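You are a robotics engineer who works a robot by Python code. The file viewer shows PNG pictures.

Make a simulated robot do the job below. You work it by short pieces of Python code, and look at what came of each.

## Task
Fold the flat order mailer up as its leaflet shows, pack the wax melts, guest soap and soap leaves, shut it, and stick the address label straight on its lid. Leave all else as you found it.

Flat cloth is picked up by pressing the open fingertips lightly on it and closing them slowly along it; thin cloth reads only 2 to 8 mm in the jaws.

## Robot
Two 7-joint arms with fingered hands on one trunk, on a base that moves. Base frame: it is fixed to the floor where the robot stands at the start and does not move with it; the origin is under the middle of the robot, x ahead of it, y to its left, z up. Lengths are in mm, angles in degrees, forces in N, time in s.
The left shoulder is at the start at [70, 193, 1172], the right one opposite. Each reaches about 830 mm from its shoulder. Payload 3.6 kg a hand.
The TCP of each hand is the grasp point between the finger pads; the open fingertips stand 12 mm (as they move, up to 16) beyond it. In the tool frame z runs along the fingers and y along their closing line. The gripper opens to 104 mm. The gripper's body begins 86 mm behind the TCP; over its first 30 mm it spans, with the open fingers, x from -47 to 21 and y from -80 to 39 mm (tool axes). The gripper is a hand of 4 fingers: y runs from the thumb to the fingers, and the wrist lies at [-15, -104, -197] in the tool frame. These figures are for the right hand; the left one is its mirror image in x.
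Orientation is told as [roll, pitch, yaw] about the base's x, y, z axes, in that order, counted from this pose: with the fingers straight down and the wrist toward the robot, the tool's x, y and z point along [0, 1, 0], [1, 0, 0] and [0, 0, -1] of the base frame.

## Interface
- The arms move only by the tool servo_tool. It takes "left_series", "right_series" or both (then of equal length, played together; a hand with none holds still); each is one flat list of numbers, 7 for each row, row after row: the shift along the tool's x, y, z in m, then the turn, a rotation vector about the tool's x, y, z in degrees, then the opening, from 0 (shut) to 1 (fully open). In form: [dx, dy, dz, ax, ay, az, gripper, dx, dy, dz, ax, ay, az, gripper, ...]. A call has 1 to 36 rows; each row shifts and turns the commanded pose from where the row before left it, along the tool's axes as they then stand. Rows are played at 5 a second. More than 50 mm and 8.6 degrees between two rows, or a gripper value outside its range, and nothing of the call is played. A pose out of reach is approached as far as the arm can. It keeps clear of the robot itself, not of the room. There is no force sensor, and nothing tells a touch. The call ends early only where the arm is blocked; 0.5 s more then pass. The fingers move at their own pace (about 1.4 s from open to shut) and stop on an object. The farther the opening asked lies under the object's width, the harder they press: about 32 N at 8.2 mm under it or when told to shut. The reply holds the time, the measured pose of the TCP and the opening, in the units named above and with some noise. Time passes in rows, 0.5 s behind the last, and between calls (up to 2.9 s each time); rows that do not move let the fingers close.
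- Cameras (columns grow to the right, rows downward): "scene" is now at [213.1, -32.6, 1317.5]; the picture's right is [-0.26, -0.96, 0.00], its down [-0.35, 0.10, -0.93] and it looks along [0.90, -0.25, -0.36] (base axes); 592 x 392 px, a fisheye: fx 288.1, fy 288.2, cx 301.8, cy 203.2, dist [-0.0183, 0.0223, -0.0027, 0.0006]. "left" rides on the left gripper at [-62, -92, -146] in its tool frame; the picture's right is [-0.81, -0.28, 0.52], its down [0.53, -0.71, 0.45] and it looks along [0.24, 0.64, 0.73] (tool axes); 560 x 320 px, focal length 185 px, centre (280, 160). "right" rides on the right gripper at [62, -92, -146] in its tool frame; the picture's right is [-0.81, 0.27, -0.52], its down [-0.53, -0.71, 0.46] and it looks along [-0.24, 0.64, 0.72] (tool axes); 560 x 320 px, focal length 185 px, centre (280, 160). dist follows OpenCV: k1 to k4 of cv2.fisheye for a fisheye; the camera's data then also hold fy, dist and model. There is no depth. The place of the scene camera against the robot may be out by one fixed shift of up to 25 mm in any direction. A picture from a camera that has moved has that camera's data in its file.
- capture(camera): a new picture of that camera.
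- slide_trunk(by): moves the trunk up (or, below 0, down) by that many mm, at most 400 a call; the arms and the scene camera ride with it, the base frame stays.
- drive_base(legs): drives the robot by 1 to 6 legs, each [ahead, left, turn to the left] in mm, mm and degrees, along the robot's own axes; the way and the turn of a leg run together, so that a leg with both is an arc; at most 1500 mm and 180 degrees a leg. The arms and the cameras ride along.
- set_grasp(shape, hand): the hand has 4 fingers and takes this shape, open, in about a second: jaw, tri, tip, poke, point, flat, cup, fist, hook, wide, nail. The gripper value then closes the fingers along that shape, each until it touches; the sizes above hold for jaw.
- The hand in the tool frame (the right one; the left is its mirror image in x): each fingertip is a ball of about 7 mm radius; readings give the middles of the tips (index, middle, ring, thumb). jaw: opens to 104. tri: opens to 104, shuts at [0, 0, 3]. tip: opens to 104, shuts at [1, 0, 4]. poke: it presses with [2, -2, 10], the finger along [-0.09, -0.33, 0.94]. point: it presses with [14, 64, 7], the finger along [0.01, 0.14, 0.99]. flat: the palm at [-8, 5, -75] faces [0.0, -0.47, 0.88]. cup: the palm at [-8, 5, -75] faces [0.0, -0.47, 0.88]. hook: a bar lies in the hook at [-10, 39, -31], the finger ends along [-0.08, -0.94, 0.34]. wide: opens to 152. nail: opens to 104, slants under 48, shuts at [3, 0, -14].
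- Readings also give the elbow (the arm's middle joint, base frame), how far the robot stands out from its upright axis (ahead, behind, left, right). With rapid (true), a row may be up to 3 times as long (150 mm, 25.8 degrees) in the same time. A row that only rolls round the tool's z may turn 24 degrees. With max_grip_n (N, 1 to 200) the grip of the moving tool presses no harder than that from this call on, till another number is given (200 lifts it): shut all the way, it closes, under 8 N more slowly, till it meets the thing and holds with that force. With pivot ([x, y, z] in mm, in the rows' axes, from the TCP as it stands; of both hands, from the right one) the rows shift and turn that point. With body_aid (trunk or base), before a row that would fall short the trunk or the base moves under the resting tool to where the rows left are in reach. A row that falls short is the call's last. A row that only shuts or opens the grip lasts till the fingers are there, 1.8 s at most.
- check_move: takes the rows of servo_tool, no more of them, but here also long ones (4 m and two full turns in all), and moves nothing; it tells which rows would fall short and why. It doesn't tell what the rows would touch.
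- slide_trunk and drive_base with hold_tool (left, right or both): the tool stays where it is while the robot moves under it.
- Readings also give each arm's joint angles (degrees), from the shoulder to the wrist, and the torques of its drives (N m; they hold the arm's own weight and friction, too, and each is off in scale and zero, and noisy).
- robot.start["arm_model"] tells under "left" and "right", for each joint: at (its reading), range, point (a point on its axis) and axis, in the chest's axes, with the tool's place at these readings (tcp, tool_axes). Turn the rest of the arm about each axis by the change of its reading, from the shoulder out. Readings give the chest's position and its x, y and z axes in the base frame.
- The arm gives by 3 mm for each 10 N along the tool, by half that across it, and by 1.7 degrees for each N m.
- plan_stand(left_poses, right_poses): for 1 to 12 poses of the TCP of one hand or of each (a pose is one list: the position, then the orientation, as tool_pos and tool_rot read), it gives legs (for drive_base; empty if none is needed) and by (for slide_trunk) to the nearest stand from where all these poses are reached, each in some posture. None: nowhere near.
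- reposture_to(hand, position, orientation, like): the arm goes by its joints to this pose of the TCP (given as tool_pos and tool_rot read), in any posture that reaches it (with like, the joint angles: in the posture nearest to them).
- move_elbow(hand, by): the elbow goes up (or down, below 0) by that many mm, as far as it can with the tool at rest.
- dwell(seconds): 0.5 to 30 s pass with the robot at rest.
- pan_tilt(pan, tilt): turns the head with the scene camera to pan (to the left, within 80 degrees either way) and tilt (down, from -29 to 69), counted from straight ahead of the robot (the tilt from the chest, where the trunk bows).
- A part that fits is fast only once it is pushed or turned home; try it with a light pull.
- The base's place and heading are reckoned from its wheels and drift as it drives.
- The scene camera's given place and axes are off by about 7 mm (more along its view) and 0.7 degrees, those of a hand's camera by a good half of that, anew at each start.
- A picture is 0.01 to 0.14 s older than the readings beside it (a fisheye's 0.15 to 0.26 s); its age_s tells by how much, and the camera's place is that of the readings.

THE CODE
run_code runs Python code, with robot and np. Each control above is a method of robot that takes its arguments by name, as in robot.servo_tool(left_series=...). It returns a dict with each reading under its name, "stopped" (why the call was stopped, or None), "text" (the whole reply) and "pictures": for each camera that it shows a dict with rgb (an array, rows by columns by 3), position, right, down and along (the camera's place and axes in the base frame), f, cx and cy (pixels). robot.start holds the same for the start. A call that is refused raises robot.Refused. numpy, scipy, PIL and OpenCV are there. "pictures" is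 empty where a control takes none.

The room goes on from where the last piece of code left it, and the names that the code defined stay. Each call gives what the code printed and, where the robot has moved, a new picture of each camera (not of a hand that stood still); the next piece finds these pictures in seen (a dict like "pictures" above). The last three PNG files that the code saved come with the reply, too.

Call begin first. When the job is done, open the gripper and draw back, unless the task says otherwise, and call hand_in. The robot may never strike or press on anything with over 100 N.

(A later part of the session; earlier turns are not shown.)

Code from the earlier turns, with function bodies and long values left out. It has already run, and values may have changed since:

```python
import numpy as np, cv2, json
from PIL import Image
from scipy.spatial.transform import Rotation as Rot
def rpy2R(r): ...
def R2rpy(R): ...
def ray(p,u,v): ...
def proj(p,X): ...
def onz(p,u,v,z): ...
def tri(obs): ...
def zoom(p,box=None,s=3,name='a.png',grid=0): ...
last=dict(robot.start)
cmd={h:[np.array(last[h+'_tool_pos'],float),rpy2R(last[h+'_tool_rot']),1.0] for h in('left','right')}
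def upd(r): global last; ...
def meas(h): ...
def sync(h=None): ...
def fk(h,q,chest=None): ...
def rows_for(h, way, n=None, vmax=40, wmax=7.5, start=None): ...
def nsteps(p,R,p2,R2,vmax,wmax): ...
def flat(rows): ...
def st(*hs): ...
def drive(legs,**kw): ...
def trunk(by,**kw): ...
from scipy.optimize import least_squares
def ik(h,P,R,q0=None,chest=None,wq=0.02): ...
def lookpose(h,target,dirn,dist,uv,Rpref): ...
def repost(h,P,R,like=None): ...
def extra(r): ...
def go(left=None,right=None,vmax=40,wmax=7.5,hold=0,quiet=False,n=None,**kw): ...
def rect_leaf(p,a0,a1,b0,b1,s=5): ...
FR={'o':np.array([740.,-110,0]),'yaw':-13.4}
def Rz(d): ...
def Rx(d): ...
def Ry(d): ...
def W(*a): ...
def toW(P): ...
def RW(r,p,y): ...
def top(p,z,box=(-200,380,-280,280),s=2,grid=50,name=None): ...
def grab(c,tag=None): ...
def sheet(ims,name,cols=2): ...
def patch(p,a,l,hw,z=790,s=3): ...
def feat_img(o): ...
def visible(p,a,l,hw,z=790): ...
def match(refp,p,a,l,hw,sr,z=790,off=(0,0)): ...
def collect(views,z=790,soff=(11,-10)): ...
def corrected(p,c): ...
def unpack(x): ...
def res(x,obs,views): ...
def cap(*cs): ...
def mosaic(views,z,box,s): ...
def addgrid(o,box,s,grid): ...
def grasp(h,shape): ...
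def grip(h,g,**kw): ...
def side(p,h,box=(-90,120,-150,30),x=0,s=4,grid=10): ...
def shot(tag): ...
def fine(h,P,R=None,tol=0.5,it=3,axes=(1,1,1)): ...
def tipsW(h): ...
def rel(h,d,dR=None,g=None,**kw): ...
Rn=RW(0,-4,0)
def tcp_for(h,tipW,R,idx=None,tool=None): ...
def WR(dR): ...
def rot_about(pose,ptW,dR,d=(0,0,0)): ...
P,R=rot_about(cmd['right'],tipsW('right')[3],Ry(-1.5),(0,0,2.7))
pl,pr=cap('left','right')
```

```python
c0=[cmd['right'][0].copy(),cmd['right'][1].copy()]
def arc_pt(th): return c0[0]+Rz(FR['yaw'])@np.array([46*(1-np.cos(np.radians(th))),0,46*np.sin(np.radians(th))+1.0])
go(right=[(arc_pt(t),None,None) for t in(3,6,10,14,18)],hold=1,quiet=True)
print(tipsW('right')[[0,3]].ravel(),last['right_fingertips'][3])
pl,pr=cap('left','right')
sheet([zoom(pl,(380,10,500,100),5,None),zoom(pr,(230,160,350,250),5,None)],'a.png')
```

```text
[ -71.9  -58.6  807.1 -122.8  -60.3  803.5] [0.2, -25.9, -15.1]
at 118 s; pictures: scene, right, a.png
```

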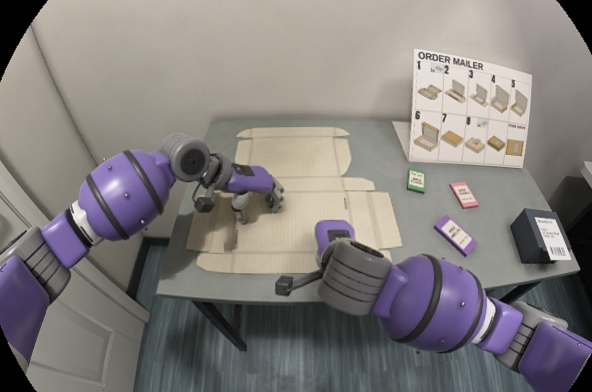

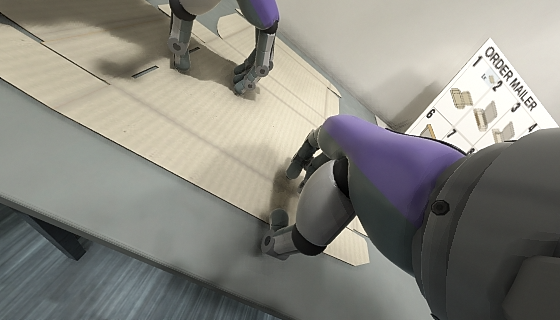

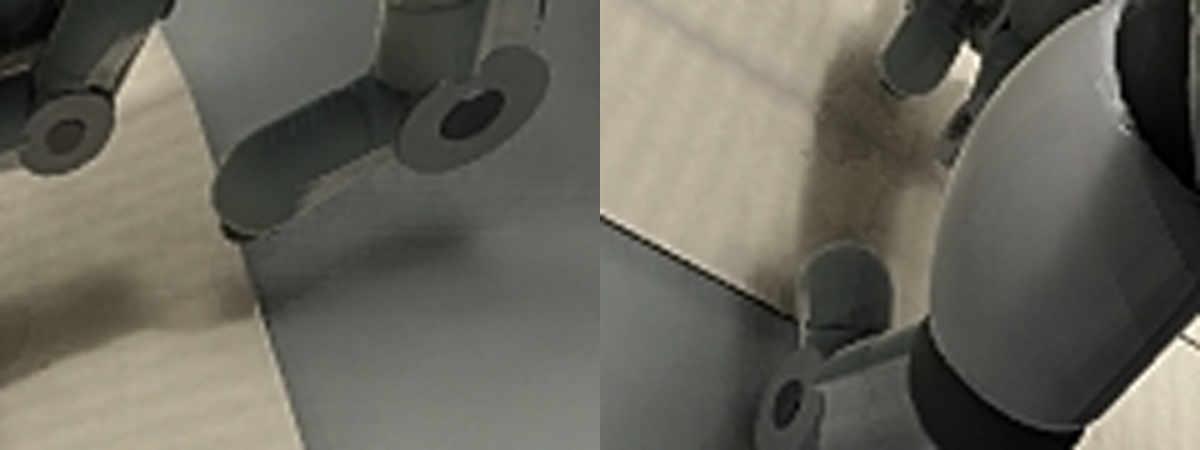

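```python
ZM=781.5
def mir(P): return [(a,-l) for a,l in P]
earF=[(-81,117.5),(-81,188),(-85,192),(-108,192),(-120.5,169),(-123.5,117.5)]
earB=[(81,117.5),(81,188),(85,192),(108,192),(120.5,169),(123.5,117.5)]
dust=[(127,111),(129,118),(135,126),(145,132),(193,150.5),(271,150.5),(275,135),(276.5,111)]
earT=[(285.5,120),(289,160),(300,158),(312,152),(321,143),(326,132),(328,120)]
so=[(-79,121.5),(-79,169),(79,169),(79,121.5)]; sp=[(-76,169),(-76,176),(76,176),(76,169)]; si=[(-76,176),(-73,222),(73,222),(76,176)]
PAN={'base':(None,None,None,[(-78.5,-121.5),(-78.5,121.5),(78.5,121.5),(78.5,-121.5)]),
 'F':('base',(-78.5,0),(0,1),[(-78.5,-117.5),(-124.5,-117.5),(-124.5,117.5),(-78.5,117.5)]),
 'B':('base',(78.5,0),(0,-1),[(78.5,-117.5),(125.5,-117.5),(125.5,117.5),(78.5,117.5)]),
 'lid':('B',(125.5,0),(0,-1),[(125.5,-111),(284,-111),(284,111),(125.5,111)]),
 'T':('lid',(284,0),(0,-1),[(284,-120),(330,-120),(330,120),(284,120)])}
for s_,sg,m in(('L',1,list),('R',-1,mir)):
    PAN['F'+s_]=('F',(0,sg*117.5),(sg,0),m(earF)); PAN['B'+s_]=('B',(0,sg*117.5),(sg,0),m(earB))
    PAN['D'+s_]=('lid',(0,sg*111),(sg,0),m(dust)); PAN['T'+s_]=('T',(0,sg*120),(sg,0),m(earT))
    PAN['O'+s_]=('base',(0,sg*121.5),(sg,0),m(so)); PAN['S'+s_]=('O'+s_,(0,sg*169),(sg,0),m(sp)); PAN['I'+s_]=('S'+s_,(0,sg*176),(sg,0),m(si))
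BX={k:0.0 for k in PAN if k!='base'}; BX.update(a=0.,l=0.,yaw=0.,z=0.,pitch=0.,roll=0.)
def xforms(bx):
    T={'base':(Rz(bx['yaw'])@Ry(bx['pitch'])@Rx(bx['roll']),np.array([bx['a'],bx['l'],ZM+bx['z']]))}
    for k,(par,pt,ax,poly) in PAN.items():
        if par is None: continue
        Rp,tp=T[par]; Rk=Rot.from_rotvec(np.array([*ax,0.])*np.radians(bx[k])).as_matrix(); c=np.array([*pt,0.])
        T[k]=(Rp@Rk,Rp@(c-Rk@c)+tp)
    return T
def PP(k,a,l,n=0,bx=None,**ov):
    b=dict(BX if bx is None else bx); b.update(ov); R,t=xforms(b)[k]; return R@np.array([a,l,n],float)+t
def polys(bx):
    T=xforms(bx); return {k:np.array([[a,l,0] for a,l in PAN[k][3]])@T[k][0].T+T[k][1] for k in PAN}
SLOTS=[[(sa*26,sl*114.5,0),(sa*57.5,sl*114.5,0)] for sa in(1,-1) for sl in(1,-1)]
def over(p,box=None,s=3,bx=None,name=None,only=None,col=(255,0,0),grid=0):
    bx=BX if bx is None else bx
    if box is None: box=(0,0,p['rgb'].shape[1],p['rgb'].shape[0])
    o=zoom(p,box,s,None,grid); T=xforms(bx)['base']
    segs=[(P[i],P[(i+1)%len(P)]) for k,P in polys(bx).items() if only is None or k in only for i in range(len(P))]
    segs+=[(T[0]@np.array(a)+T[1],T[0]@np.array(b)+T[1]) for a,b in SLOTS]
    for A,B in segs:
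        n=max(2,int(np.linalg.norm(B-A)/5)); uv=proj(p,W(np.linspace(A,B,n)))
        for u,v in uv:
            if np.isfinite(u) and abs(u)<3000 and abs(v)<3000: cv2.circle(o,(int(round((u-box[0]+.5)*s-.5)),int(round((v-box[1]+.5)*s-.5))),1,col,-1)
    if name: Image.fromarray(o).save(name)
    return o
def inpoly3(O,X,P):
    n=np.cross(P[1]-P[0],P[-1]-P[0]); n/=np.linalg.norm(n); D=X-O; den=D@n
    t=((P[0]-O)@n)/np.where(np.abs(den)<1e-9,1e-9,den); Q=O+D*t[:,None]
    sg=np.array([np.cross(P[(i+1)%len(P)]-P[i],Q-P[i])@n for i in range(len(P))])
    return ((sg>=0).all(0)|(sg<=0).all(0))&(t>0)&((1-t)*np.linalg.norm(D,axis=1)>3)
def hand_spheres(h,P=None,R=None,tips=None):
    if P is None: P,R=meas(h)
    tips=np.array(last[h+'_fingertips'] if tips is None else tips,float); m=1 if h=='right' else -1
    sp=[]
    def seg(a,b,r0,r1,n):
        for t in np.linspace(0,1,n): sp.append((*(np.array(a)*(1-t)+np.array(b)*t),r0*(1-t)+r1*t))
    for i in range(3):
        mc=np.array([m*(3-17*i),33,-80]); tp=tips[i]
        if tp[2]<-35: pip=np.array([tp[0],31,-30]); dip=np.array([tp[0],2,-31]); seg(mc,pip,10,9,5);seg(pip,dip,9,9,4);seg(dip,tp,9,7,3)
        else:
            d=tp-mc;L=np.linalg.norm(d); off=np.sqrt(max(46**2-(L/2)**2,0))*0.85; nn=np.array([0,d[2],-d[1]])/L
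            pip=mc+d*0.52+nn*off; seg(mc,pip,10,9,5); seg(pip,tp,10,7,6)
    tb=np.array([0,-31,-95]); tm=np.array([0,-38+min(0,tips[3][1])*0.18,-52]); seg(tb,tm,17,14,4); seg(tm,tips[3],12,7,6)
    for x in(5,-12,-30): seg((m*x,25,-85),(m*(-12+(x+12)*.7),-45,-118),17,20,6)
    seg((m*-15,-50,-127),(m*-15,-104,-197),40,52,4); seg((m*20,-80,-150),(m*62,-98,-156),18,24,3)
    sp=np.array(sp); return np.c_[sp[:,:3]@R.T+P,sp[:,3]]
def arm_spheres(h):
    _,_,pts,_=fk(h,last[h+'_joint angles'])
    return np.array([(*(pts[5]*(1-t)+pts[3]*t),62) for t in np.linspace(0,1,8)])
_cap0=cap
def cap(*cs):
    out=_cap0(*cs); L=[out] if len(cs)==1 else out
    for p in L:
        sp=[]
        for h in('left','right'):
            if h!=p['cam']: sp+= [hand_spheres(h),arm_spheres(h)]
            else: sp+=[hand_spheres(h)[:-7]]
        p['occ']=np.vstack(sp)
    return out
def occluded(p,Xb,margin=3):
    O=p['position']; D=Xb-O; L=np.linalg.norm(D,axis=1); D=D/L[:,None]; S_=p['occ']; V=S_[:,:3]-O
    t=np.clip(D@V.T,0,L[:,None]); d2=(V**2).sum(1)[None]-2*t*(D@V.T)+t**2
    return (d2<(S_[:,3]+margin)[None]**2).any(1)
FREE={'F':[1],'FL':[0,1,2,3,4],'FR':[0,1,2,3,4],'BL':[0,1,2,3,4],'BR':[0,1,2,3,4],'DL':range(7),'DR':range(7),'TL':range(6),'TR':range(6),'T':[1],'OL':[0,2],'OR':[0,2],'IL':[0,1,2],'IR':[0,1,2]}
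def fit(views,keys,edges=None,ranges=(6,4,2.5,2),bx=None,verbose=True,step=5,gmin=6):
    bx=dict(BX if bx is None else bx); edges=FREE if edges is None else edges
    S0=[]
    for k,idx in edges.items():
        P=np.array([[a,l,0.] for a,l in PAN[k][3]])
        for i in idx:
            A,B=P[i],P[(i+1)%len(P)]; L=np.linalg.norm(B-A); n=max(1,int(L/step))
            for t in (np.arange(n)+.5)/n: S0.append((k,A+(B-A)*t,(B-A)/L))
    ks=np.array([s[0] for s in S0]);X0=np.array([s[1] for s in S0]);D0=np.array([s[2] for s in S0])
    def pts(b):
        T=xforms(b);X=np.zeros_like(X0);D=np.zeros_like(X0)
        for k in edges: m=ks==k; X[m]=X0[m]@T[k][0].T+T[k][1]; D[m]=D0[m]@T[k][0].T
        return X,D
    G=[]
    for p in views:
        im=p['rgb'].astype(np.float32); G.append(cv2.GaussianBlur(im,(0,0),0.7))
    for rg in ranges:
        X,D=pts(bx); PL=polys(bx); M=[]
        for p,g in zip(views,G):
            uv=proj(p,W(X)); uv2=proj(p,W(X+D)); tn=uv2-uv; tn/=np.linalg.norm(tn,axis=1)[:,None]+1e-9; nn=np.c_[-tn[:,1],tn[:,0]]
            H,Wd=g.shape[:2]; ok=np.isfinite(uv).all(1)&np.isfinite(nn).all(1); uv=np.nan_to_num(uv);nn=np.nan_to_num(nn);tn=np.nan_to_num(tn)
            ok&=(uv[:,0]>5)&(uv[:,0]<Wd-5)&(uv[:,1]>5)&(uv[:,1]<H-5)&~occluded(p,W(X))
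            if p['cam']!='scene':
                uu=uv[:,0] if p['cam']=='right' else 559-uv[:,0]; ok&=~((uu>400)&(uv[:,1]>115))
            O=toW(p['position'])
            for k,P in PL.items(): ok&=~(inpoly3(O,X,P)&(ks!=k))
            ts=np.arange(-rg-.5,rg+.51,0.25); prof=0
            for w in(-1.5,0,1.5):
                Q=(uv[:,None]+nn[:,None]*ts[None,:,None]+tn[:,None]*w).astype(np.float32)
                prof=prof+cv2.remap(g,Q[...,0],Q[...,1],cv2.INTER_LINEAR)/3
            gr=np.linalg.norm(prof[:,4:]-prof[:,:-4],axis=2); tc=ts[2:-2]
            j=(gr*np.exp(-0.5*(tc/(rg*0.9))**2)).argmax(1)
            for _ in range(4):
                jl=np.clip(j-1,0,len(tc)-1);jr=np.clip(j+1,0,len(tc)-1);I=np.arange(len(j))
                j=np.where(gr[I,jl]>gr[I,j],jl,np.where(gr[I,jr]>gr[I,j],jr,j))
            ok&=(gr[np.arange(len(j)),j]>gmin)&(j>0)&(j<len(tc)-1)
            M.append((p,ok,(uv+nn*tc[j][:,None])[ok],nn[ok]))
        x0=np.array([bx[k] for k in keys])
        def f(x):
            b=dict(bx);b.update(zip(keys,x));Xb=W(pts(b)[0])
            return np.nan_to_num(np.concatenate([((proj(p,Xb[ok])-t)*n).sum(1) for p,ok,t,n in M if ok.any()]+[(x-x0)*0.05]))
        s=least_squares(f,x0,loss='cauchy',f_scale=max(0.6,rg/4)); bx.update(zip(keys,map(float,s.x)))
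    if verbose: print({k:round(bx[k],1) for k in keys},'n',[int(m[1].sum()) for m in M],'med',round(float(np.median(np.abs(s.fun))),2))
    return bx
go(right=(W(-60,-160,900),RW(0,0,40),None))
grasp('right','jaw')
V=cap('scene','left','right')
BX=fit(V,['a','l','yaw'])
over(V[0],(170,110,430,300),4,name='a.png')
```

```text
right [ 644.1 -238.5  901. ] [ 0.  -0.2 27.8] err [-2.1 -0.   1. ] 0.3 w 36.0 q [75, 54, -53, 122, 59, -66, 18]
{'a': 4.7, 'l': 0.3, 'yaw': 1.1} n [354, 180, 263] med 0.4
at 121 s; pictures: scene, right, a.png
```

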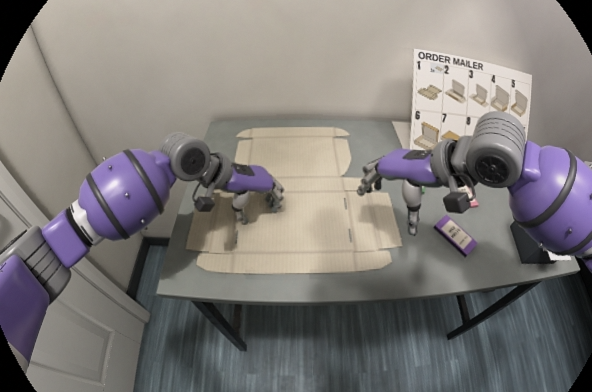

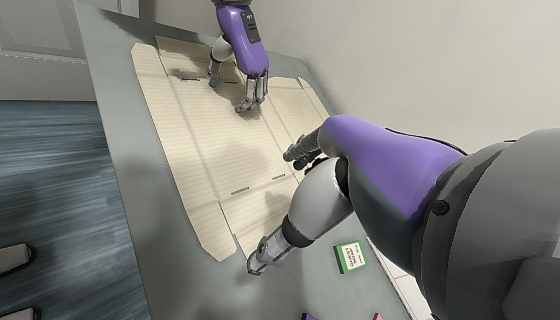

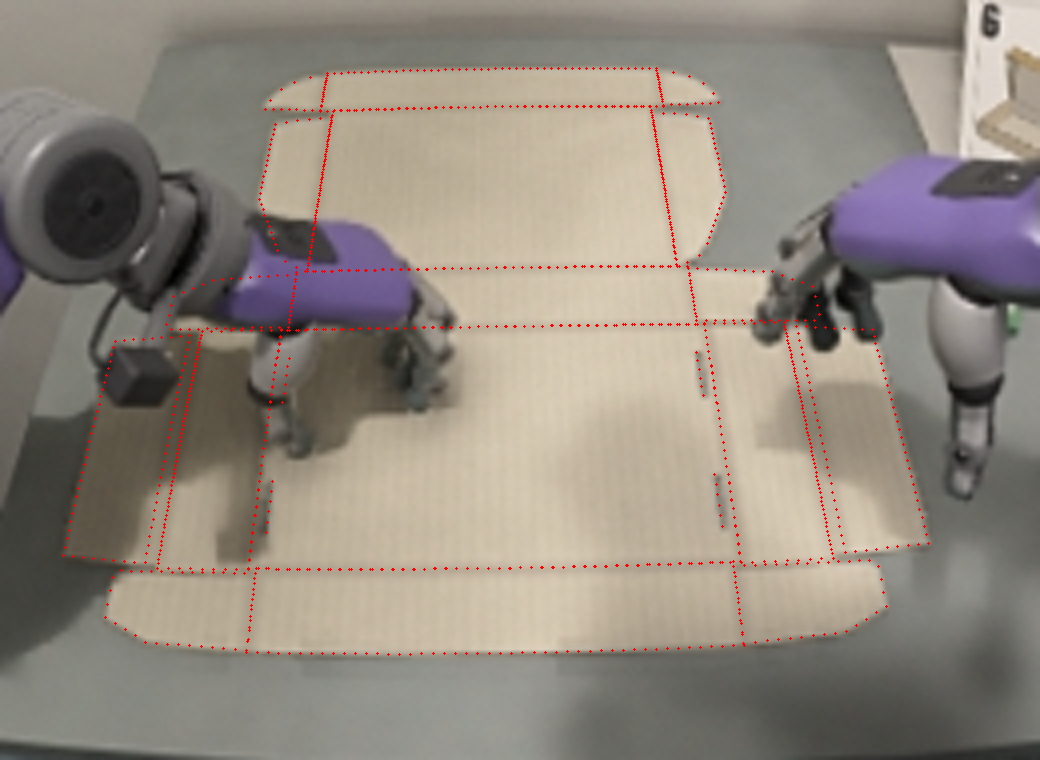

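```python
def touch(h,aW,R,press=3.5,g=None,zs=782.5,above=25):
    # bring the lowest fingertip onto a surface at height zs
    t=np.array(last[h+'_fingertips']); low=(t@R.T)[:,2].min()-7.2
    z=zs-low
    go(**{h:[(W(aW[0],aW[1],z+above),R,g),(W(aW[0],aW[1],z+5),R,g)]},hold=1,quiet=True)
    fine(h,W(aW[0],aW[1],z+4),R,tol=0.8,it=2)
    rel(h,(0,0,-4-press),hold=1,n=2)
    print(h,'touch',toW(meas(h)[0]),'tips z',tipsW(h)[:,2])
go(right=(W(10,-90,860),RW(0,0,60),0.5),hold=3)
touch('right',(10,-75),RW(0,0,60),3.5)
def both(d,dR=np.eye(3),c=(0,0,0),**kw):
    ws={h:(*rot_about(cmd[h],c,dR,d),None) for h in('left','right')}
    kw.setdefault('quiet',True)
    return go(**ws,**kw)
both((-92,0,0),Rz(-1.1),(0,0,0),vmax=10,hold=1,quiet=False)
V=cap('scene','left','right')
BX.update(a=BX['a']-92,yaw=0)
BX=fit(V,['a','l','yaw'],ranges=(10,6,4,2.5,2))
over(V[0],(150,130,450,340),3,name='a.png')
```

```text
right [ 724.2 -182.4  860.7] [-0.3  0.  47.7] err [-5.4  2.7  0.7] 0.3 w 50.5 q [82, 36, -60, 95, 70, -62, -13]
right touch [  8.5 -74.6 793.6] tips z [789.9 789.3 793.3 791.1]
left [673.6  -8.2 793.8] [ -0.2  -0.3 -73.1] err [-2.   1.2  4.4] 0.5 w 52.8 q [68, 51, -62, 112, 63, -51, -8]
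right [ 643.2 -149.2  793.8] [ 0.5 -0.2 46.2] err [-0.7  1.2  4.5] 0.2 w 52.6 q [69, 41, -64, 110, 55, -56, 0]
{'a': -77.0, 'l': 0.1, 'yaw': -0.2} n [312, 193, 202] med 0.49
at 129 s; pictures: scene, right, left, a.png
```

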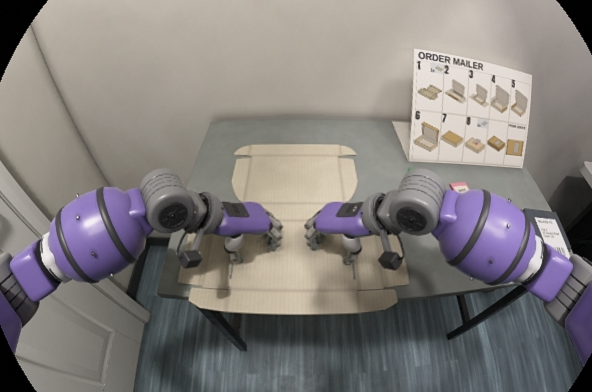

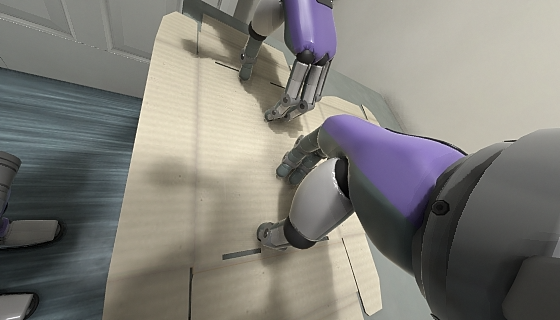

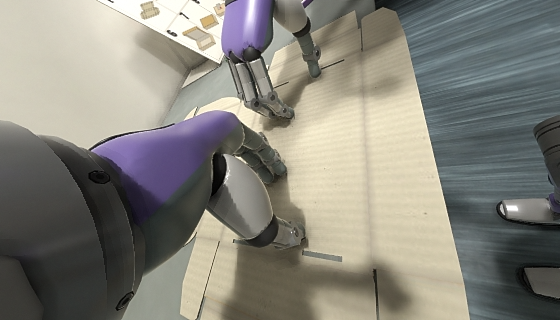

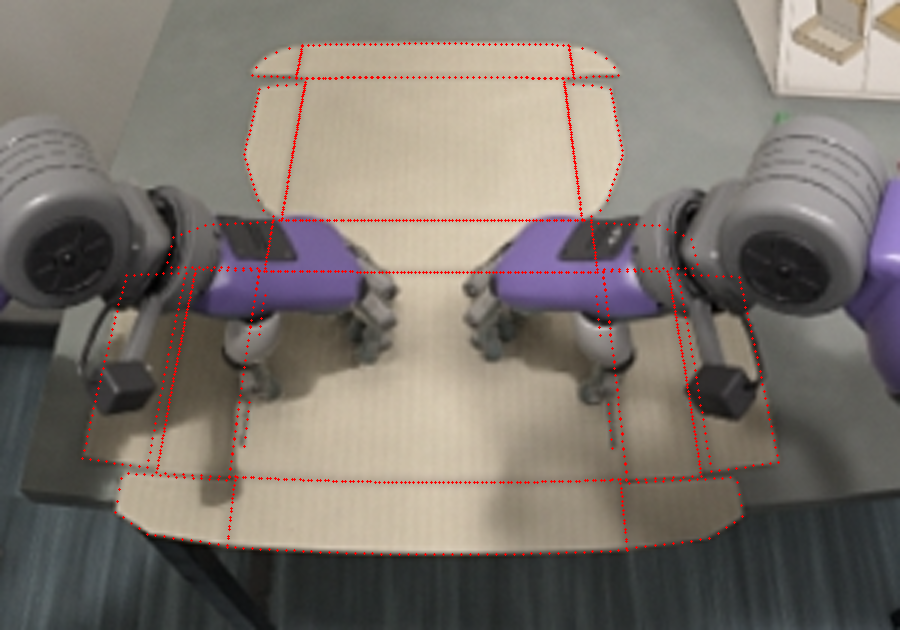

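```python
both((-13,0,0),vmax=5,hold=1)
rel('right',(0,0,40),vmax=20)
go(right=(W(-150,-110,880),RW(0,-15,20),None))
grasp('right','nail'); grip('right',0.44,hold=1); print(last['right_fingertips'])
V=cap('scene','left','right'); BX['a']-=11
BX=fit(V,['a','l','yaw'])
Rn=RW(0,-30,10); TH=np.array(last['right_fingertips'][3])
def chk(**ws):
    kw={}
    for h,w in ws.items():
        w=w if isinstance(w,list) else [w]
        w=[tuple(x)+(None,)*(3-len(x)) for x in w]
        rows,_=rows_for(h,w,n=[1]*len(w)); kw[h+'_series']=flat(rows)
    t=robot.check_move(**kw)['text']; print(t.split('\n')[0] if 'every row' in t else t)
way=[(tcp_for('right',p,Rn,tool=TH),Rn) for p in[(-240,-35,840),(-240,-35,768),(-200,-35,768)]]
chk(right=way); print([ik('right',*w)[0].round().tolist() for w in way])
```

```text
NOTE: right hand out of reach, approached as far as the arm can: row 6 (row 6: joint 4 at its end (1 is at the shoulder); short by 15.0 mm and 7.0 degrees)
left [661.8  -6.5 794.6] [ -0.3  -0.1 -73.2] err [-1.1  0.1  5.2] 0.4 w 52.4 q [67, 52, -63, 114, 61, -51, -6]
right [ 577.4 -166.3  871.6] [ -0.7 -12.7  14.4] err [0. 0. 0.] 0.0 w 52.2 q [51, 50, -54, 144, 14, -71, 47]
Traceback (most recent call last):
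  File "code29", line 4, in <module>
    go(right=(W(-150,-110,880),RW(0,-15,20),None))
    ~~^^^^^^^^^^^^^^^^^^^^^^^^^^^^^^^^^^^^^^^^^^^^
  File "code10", line 28, in go
    st(); raise RuntimeError('move ended early')
          ^^^^^^^^^^^^^^^^^^^^^^^^^^^^^^^^^^^^^^
RuntimeError: move ended early
at 133 s; pictures: scene, right, left
```

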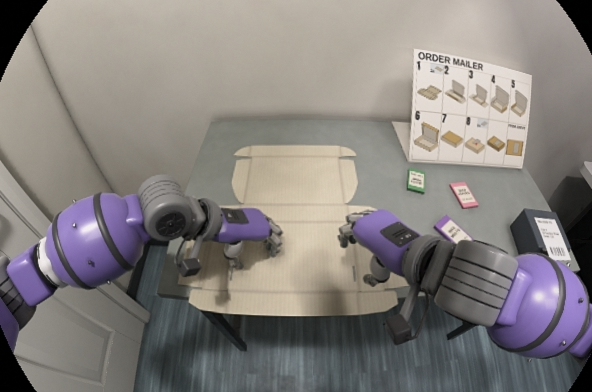

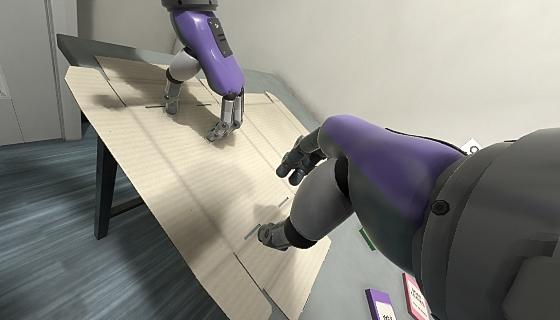

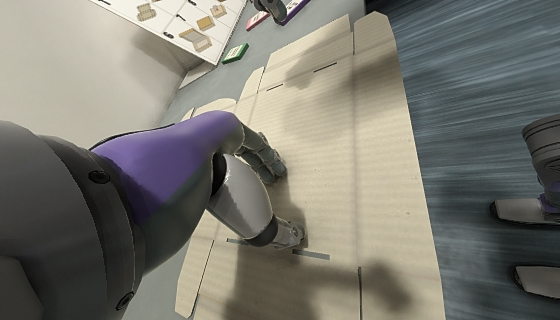

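```python
print(last['left_fingertips'])
rel('left',(0,0,40),vmax=15)
drive([[-110,0,0]])
upd(robot.pan_tilt(pan=0,tilt=45))
go(right=(W(-170,-130,880),RW(0,-15,20),None),left=(W(-100,130,880),RW(0,0,-50),0.8))
grasp('right','nail'); grip('right',0.44,hold=1); print(last['right_fingertips'])
V=cap('scene','left','right'); BX['a']=-83
BX=fit(V,['a','l','yaw'],ranges=(8,6,4,2.5,2))
sheet([top(V[0],780.5,(-230,-100,-260,280),2,20),top(V[1],780.5,(-230,-100,-260,280),2,20),top(V[2],780.5,(-230,-100,-260,280),2,20)],'a.png',1)
```

```text
[[-5.8, 33.5, 4.0], [10.8, 32.8, 4.1], [27.8, 32.3, -0.7], [0.5, -33.8, 2.7]]
base [107.9, 21.9, -13.2] [501.0, 260.0, 501.0, 491.0]
left [672.3  53.6 881.1] [ -0.1   0.  -62.5] err [2.9 0.3 1.1] 0.1 w 85.2 q [80, 50, -55, 100, 73, -61, -9]
right [ 543.6 -185.   881.7] [  0.1 -14.7   7.5] err [-1.6  0.6  1.7] 0.3 w 52.2 q [56, 48, -48, 132, 19, -67, 46]
[[1.2, 29.6, -14.3], [-8.8, -4.2, -48.1], [-24.2, -7.3, -54.6], [0.9, -29.6, -15.2]]
{'a': -79.0, 'l': 0.8, 'yaw': -0.2} n [335, 312, 343] med 0.25
at 141 s; pictures: scene, right, left, a.png
```

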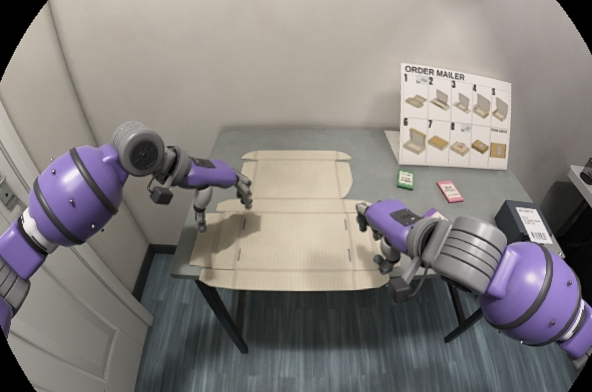

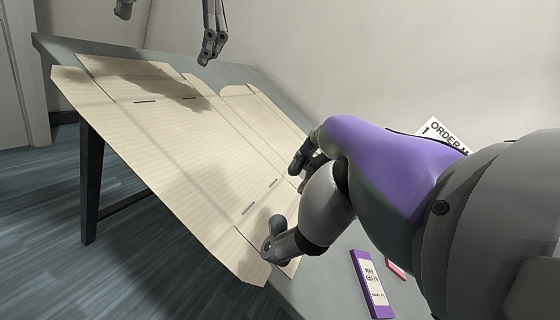

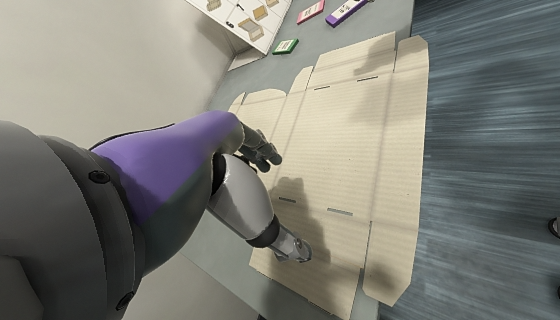

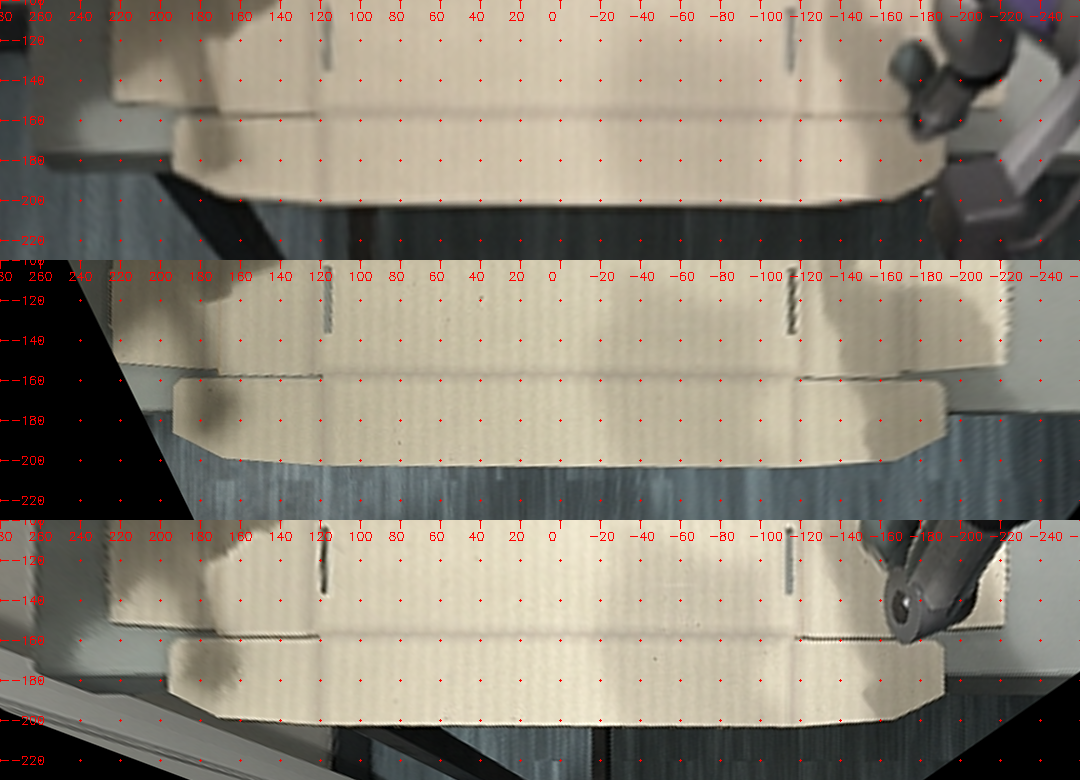

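```python
touch('left',(BX['a']+5,66),RW(0,0,-60),3.5)
Rn=RW(0,-30,10); TH=np.array([0.9,-29.6,-15.2])
def chk(**ws):
    kw={}
    for h,w in ws.items():
        w=w if isinstance(w,list) else [w]
        w=[tuple(x)+(None,)*(3-len(x)) for x in w]
        rows,_=rows_for(h,w,n=[1]*len(w)); kw[h+'_series']=flat(rows)
    t=robot.check_move(**kw)['text']; print(t.split('\n')[0] if 'every row' in t else t); return 'every row' in t
def tp(p,R=None,tool=None): 
    return (W(p)-R@np.array(tool,float),R,None)
way=[tp(p,Rn,TH) for p in[(-235,-35,850),(-235,-35,768)]]
assert chk(right=way)
go(right=way,vmax=25,hold=1)
fine('right',tp((-215,-35,768),Rn,TH)[0],Rn,tol=0.8)
off=cmd['right'][0]-meas('right')[0]; print('off',off)
def Fpt(th,r=33.5,l=-35): return PP('F',-78.5-r,l,-8.2,F=th)
def path(h,pts,R,tool,off=0,**kw):
    kw.setdefault('quiet',True)
    return go(**{h:[(W(p)-R@np.array(tool,float)+off,R,None) for p in pts]},**kw)
path('right',[(-191,-35,768)]+[Fpt(t) for t in range(0,51,5)],Rn,TH,off,vmax=10,hold=1)
print(tipsW('right')[3],Fpt(50))
V=cap('scene','left','right'); b=dict(BX,F=50)
sheet([over(V[1],(280,0,560,320),2,b),over(V[2],(30,0,310,320),2,b)],'a.png')
path('right',[Fpt(t) for t in range(45,-1,-9)]+[(-191,-35,768),(-220,-35,768)],Rn,TH,off,vmax=10,hold=3)
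V=cap('scene','left','right')
sheet([over(V[1],(280,0,560,320),2),over(V[2],(30,0,310,320),2)],'b.png')
```

```text
left touch [-74.   66.5 793.3] tips z [789.2 789.9 792.9 789.7]
every row is in reach
right [536.2 -81.2 769.4] [ -0.1 -29.8  -2.3] err [ 0.9 -0.1 -0.2] 0.2 w 44.5 q [38, 27, -63, 116, -39, -61, 70]
off [-0.7 -0.3 -1.3]
[-186.8  -35.8  799.2] [-185.4  -33.8  801.9]
at 154 s; pictures: scene, right, left, a.png, b.png
```

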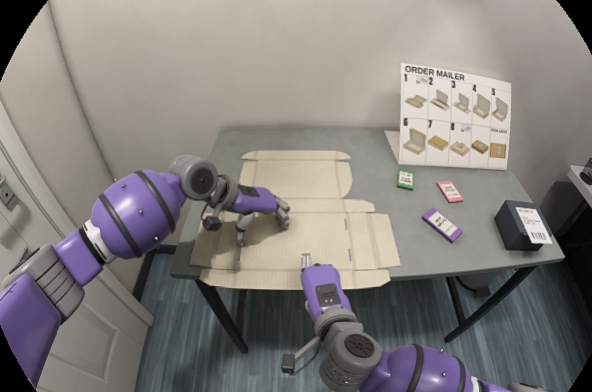

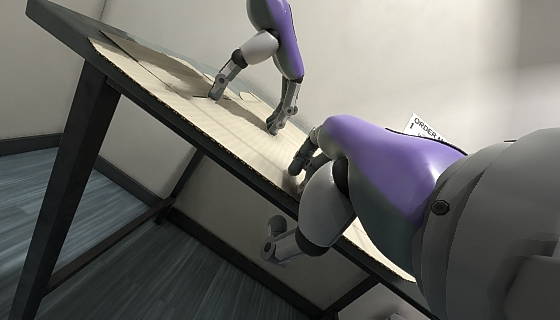

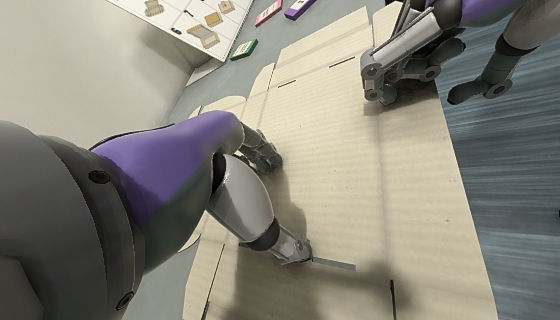

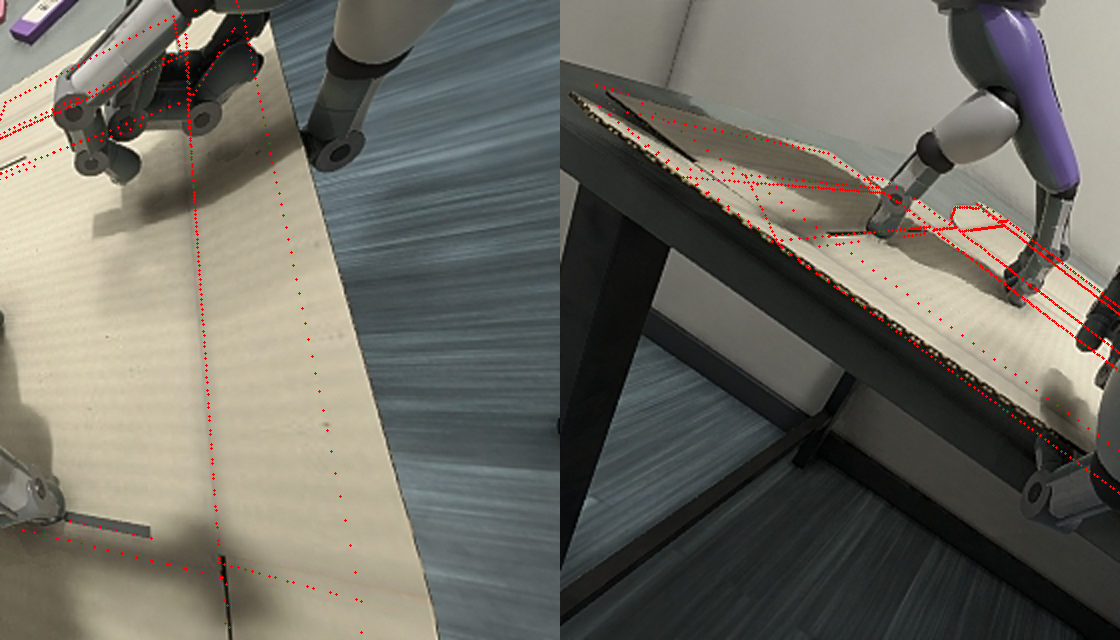

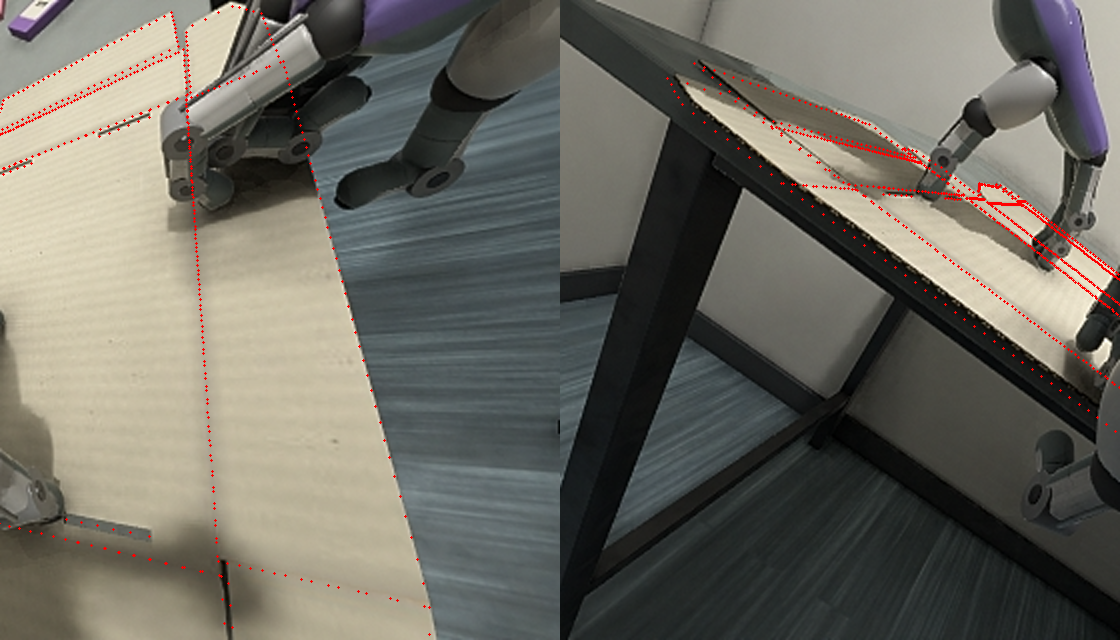

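```python
b=fit(V,['a','l','yaw','F','OL','OR','FL','FR','pitch','roll','z'],ranges=(5,4,3,2))
print(tipsW('left'))
sheet([zoom(V[2],(70,10,290,130),5,None)],'a.png',1)
over(V[2],(70,10,290,130),5,b,'b.png')
```

```text
{'a': -78.4, 'l': -0.4, 'yaw': -0.1, 'F': 4.2, 'OL': 0.7, 'OR': -0.1, 'FL': -0.1, 'FR': -0.6, 'pitch': -0.0, 'roll': 0.1, 'z': 1.3} n [366, 198, 212] med 0.25
[[-54.4  19.8 790.2]
 [-40.2  29.1 790.5]
 [-24.7  36.9 793.7]
 [-99.3 109.4 791.1]]
at 154 s; pictures: a.png, b.png
```

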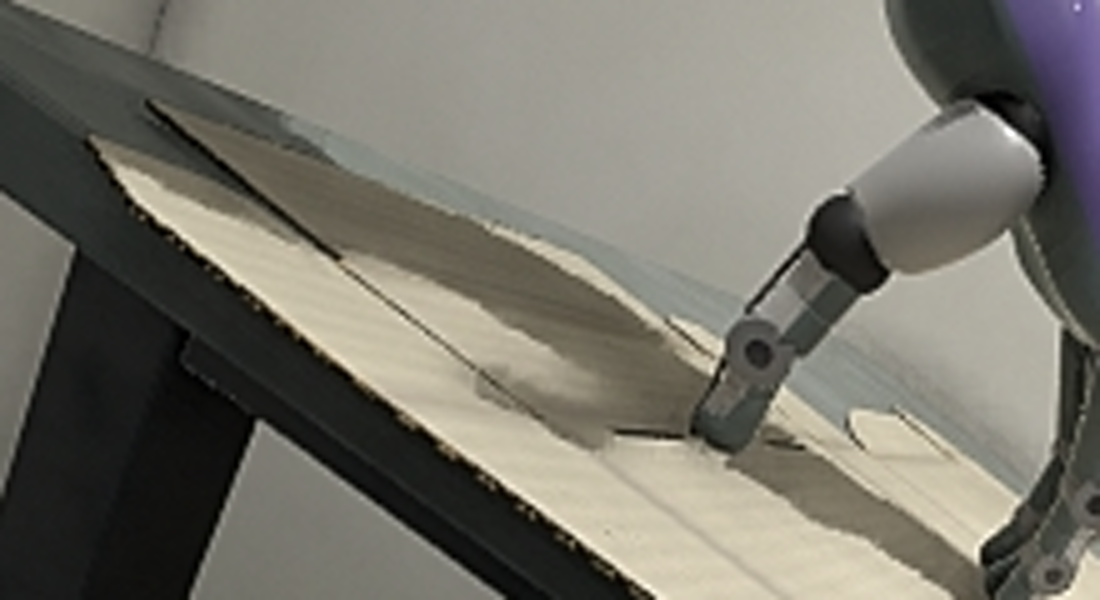

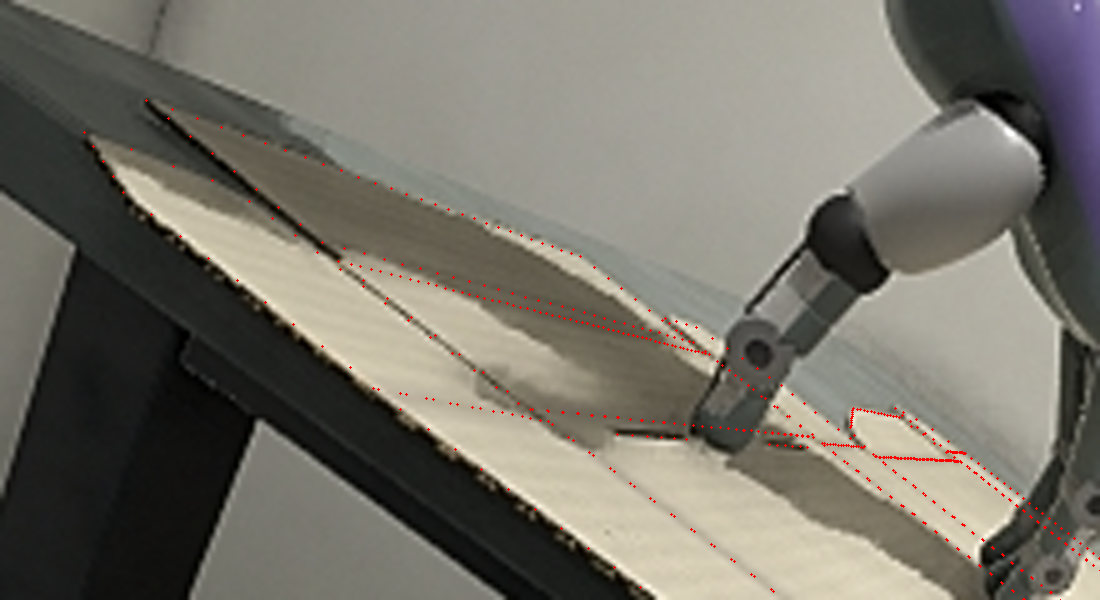

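```python
ZM=782.3
BX.update(a=b['a'],l=b['l'],yaw=b['yaw'],F=4)
def Fpt(th,r=33.5,l=-35): return PP('F',-78.5-r,l,-9.0,F=th)
LOG={}
path('right',[(-191,-35,768)],Rn,TH,off,vmax=10)
prev=0;b=dict(BX)
ims=[]
for t1 in (25,50,75,95):
    path('right',[Fpt(t) for t in np.arange(prev+5,t1+1,5)],Rn,TH,off,vmax=10,hold=1); 
    V=cap('scene','left','right'); LOG['F',t1]=V
    b['F']+=t1-max(prev,4); prev=t1
    print(t1,tipsW('right')[3],Fpt(t1),toW(meas('left')[0]),last['right_fingertips'][3])
    b=fit(V,['a','l','yaw','F','pitch','roll','z'],ranges=(10,6,4,3,2),bx=b)
    ims.append(over(V[2],(0,0,310,290),2,b,only=['F','FL','base','OL','IL']))
sheet(ims,'a.png')
```

```text
25 [-191.2  -35.7  783.7] [-191.1  -35.1  788.3] [-73.4  65.6 794.3] [1.2, -31.3, -13.2]
{'a': -77.5, 'l': -0.5, 'yaw': 0.1, 'F': 12.9, 'pitch': 0.5, 'roll': 0.0, 'z': 1.3} n [364, 171, 242] med 0.27
50 [-187.2  -38.6  799.6] [-185.4  -35.1  802.2] [-73.3  66.  797.6] [0.7, -29.9, -14.7]
{'a': -76.8, 'l': -1.5, 'yaw': 1.1, 'F': 27.5, 'pitch': 0.5, 'roll': -1.4, 'z': 5.9} n [351, 151, 198] med 0.31
75 [-177.   -36.3  807.7] [-174.3  -35.2  812.3] [-72.9  66.2 797.4] [1.0, -31.0, -15.2]
{'a': -72.3, 'l': -0.2, 'yaw': 1.9, 'F': 44.6, 'pitch': 0.8, 'roll': -1.3, 'z': 7.1} n [353, 148, 239] med 0.46
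95 [-165.   -37.5  812.8] [-163.   -35.2  816.5] [-71.5  65.2 797. ] [1.6, -30.3, -15.4]
{'a': -69.4, 'l': 2.2, 'yaw': 2.6, 'F': 62.6, 'pitch': 0.7, 'roll': -1.3, 'z': 6.4} n [343, 154, 234] med 0.49
at 162 s; pictures: scene, right, left, a.png
```

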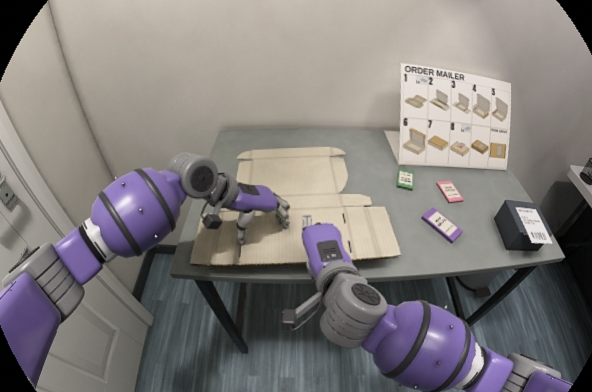

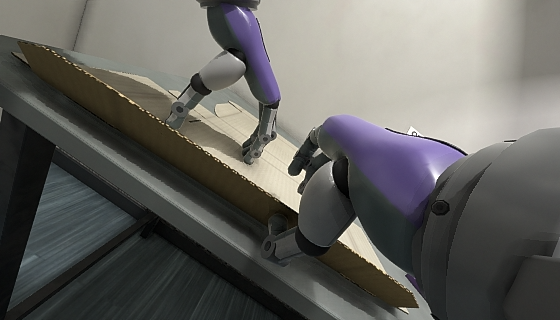

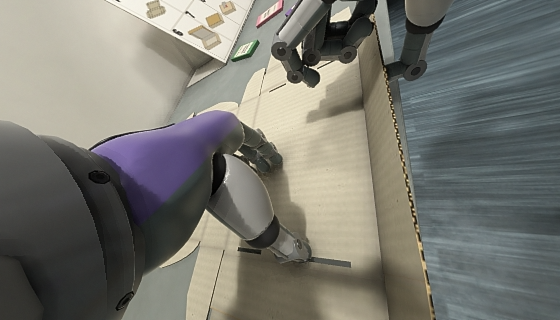

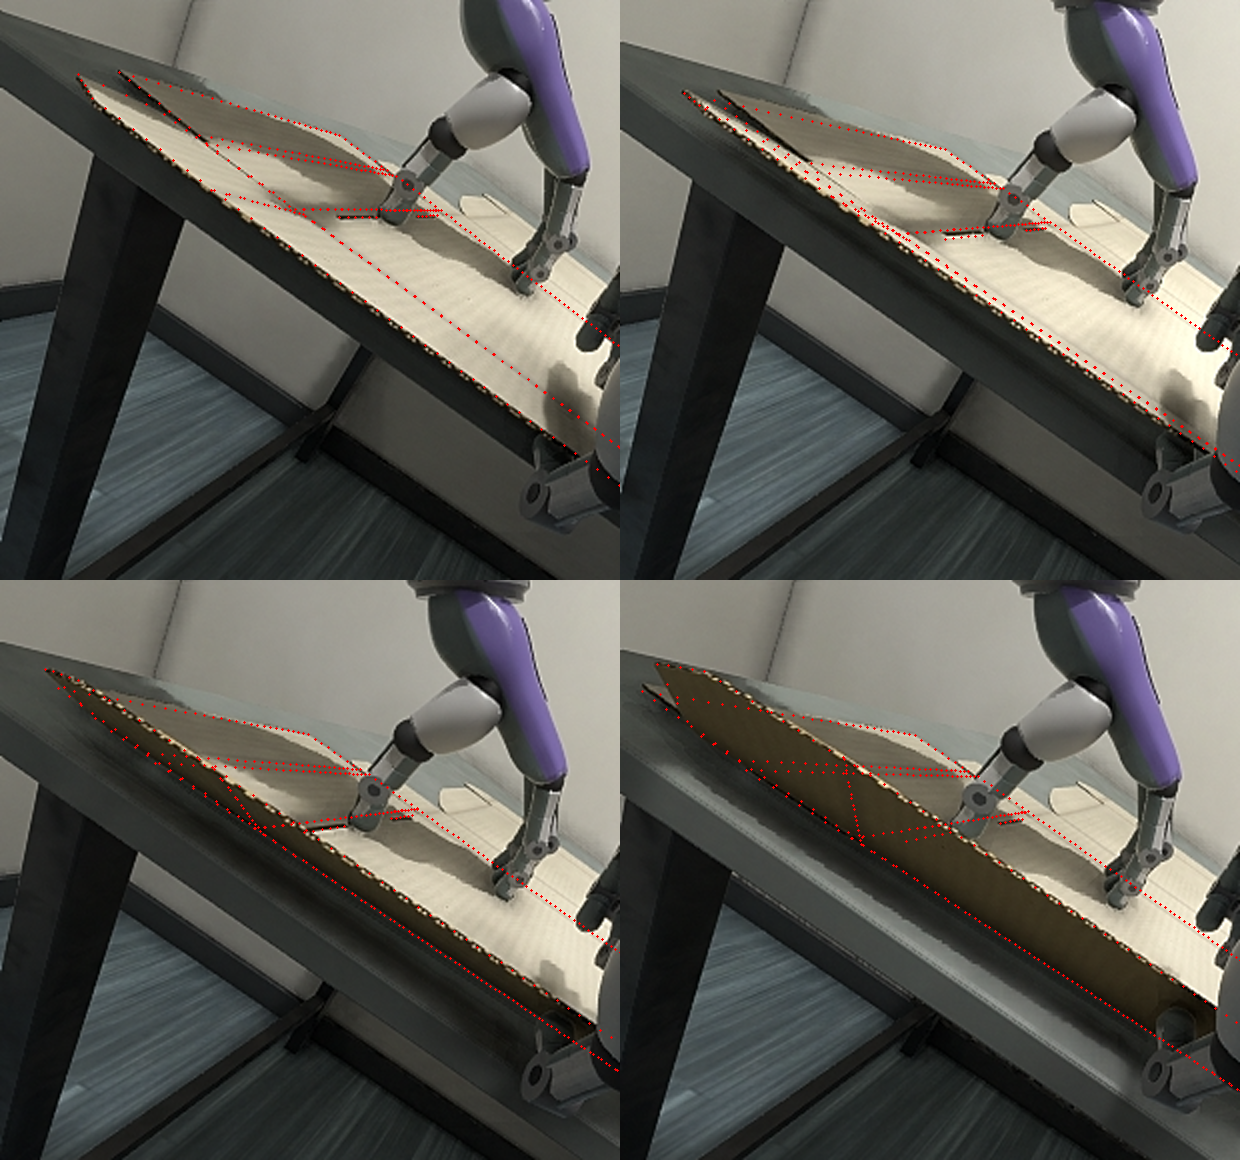

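```python
print(last['left_joint torques'],last['right_joint torques'])
path('right',[(-185,-35,800),(-205,-35,785),(-230,-35,785)],Rn,TH,off,vmax=8,hold=3)
print(last['left_joint torques'],last['right_joint torques'],toW(meas('left')[0]),toW(cmd['left'][0]))
V=cap('scene','left','right')
def scan(V,key,vals,keys,bx,edges=None,**kw):
    best=None
    for v in vals:
        b=fit(V,keys,bx=dict(bx,**{key:v}),verbose=False,edges=edges,ranges=(4,2.5),**kw); sc=score(V,b,edges)
        if best is None or sc>best[0]: best=(sc,b)
    return best[1]
def score(views,bx,edges=None,step=4):
    edges=FREE if edges is None else edges; T=xforms(bx); PL=polys(bx); tot=0
    X=[];D=[];ks=[]
    for k,idx in edges.items():
        P=PL[k]
        for i in idx:
            A,B=P[i],P[(i+1)%len(P)]; L=np.linalg.norm(B-A); n=max(1,int(L/step))
            for t in (np.arange(n)+.5)/n: X.append(A+(B-A)*t);D.append((B-A)/L);ks.append(k)
    X=np.array(X);D=np.array(D);ks=np.array(ks)
    for p in views:
        if 'g' not in p: p['g']=cv2.GaussianBlur(p['rgb'].astype(np.float32),(0,0),0.9)
        uv=proj(p,W(X)); tn=proj(p,W(X+D))-uv; tn/=np.linalg.norm(tn,axis=1)[:,None]+1e-9; nn=np.c_[-tn[:,1],tn[:,0]]
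        H,Wd=p['g'].shape[:2]; ok=np.isfinite(uv).all(1)&np.isfinite(nn).all(1); uv=np.nan_to_num(uv);nn=np.nan_to_num(nn)
        ok&=(uv[:,0]>3)&(uv[:,0]<Wd-3)&(uv[:,1]>3)&(uv[:,1]<H-3)&~occluded(p,W(X)); O=toW(p['position'])
        for k,P in PL.items(): ok&=~(inpoly3(O,X,P)&(ks!=k))
        Q=np.stack([uv+nn*1.2,uv-nn*1.2],1).astype(np.float32); c=cv2.remap(p['g'],Q[...,0],Q[...,1],cv2.INTER_LINEAR)
        tot+=(np.minimum(np.linalg.norm(c[:,0]-c[:,1],axis=1),40)-12)[ok].sum()
    return tot
def sweep(V,key,vals,bx,edges):
    sc=[score(V,dict(bx,**{key:float(v)}),edges) for v in vals]; i=int(np.argmax(sc)); print(key,vals[i],round(sc[i]),'2nd',round(max([s for v,s in zip(vals,sc) if abs(v-vals[i])>8] or [0]))); return float(vals[i])
EG=lambda *ks:{k:FREE[k] for k in ks}
b.update(z=0,pitch=0,roll=0)
b=fit(V,['a','l','yaw'],EG('OL','OR','IL','IR','BL','BR','DL','DR','T','TL','TR'),bx=b,ranges=(8,5,3,2))
b['F']=sweep(V,'F',np.arange(0,70,1.5),b,EG('F','FL','FR'))
BX=fit(V,['a','l','yaw','F'],bx=b)
sheet([over(V[1],(280,0,560,320),2),over(V[2],(30,0,310,320),2)],'b.png')
```

```text
[8.75, 1.07, 0.92, 3.0, 0.62, -0.85, -0.02] [12.36, -1.85, 5.27, 7.37, -1.49, 1.27, 0.06]
[12.14, 0.89, 4.06, 4.5, 0.24, 0.07, -0.07] [6.85, 0.46, 2.83, 6.34, -0.89, 0.41, -0.08] [-73.4  66.3 793.2] [-74.8  68.4 790.4]
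{'a': -68.6, 'l': 1.6, 'yaw': 2.5} n [267, 145, 119] med 0.26
F 30.0 5410 2nd 2262
{'a': -69.0, 'l': 1.3, 'yaw': 2.7, 'F': 31.5} n [369, 196, 190] med 0.27
at 165 s; pictures: scene, right, left, b.png
```

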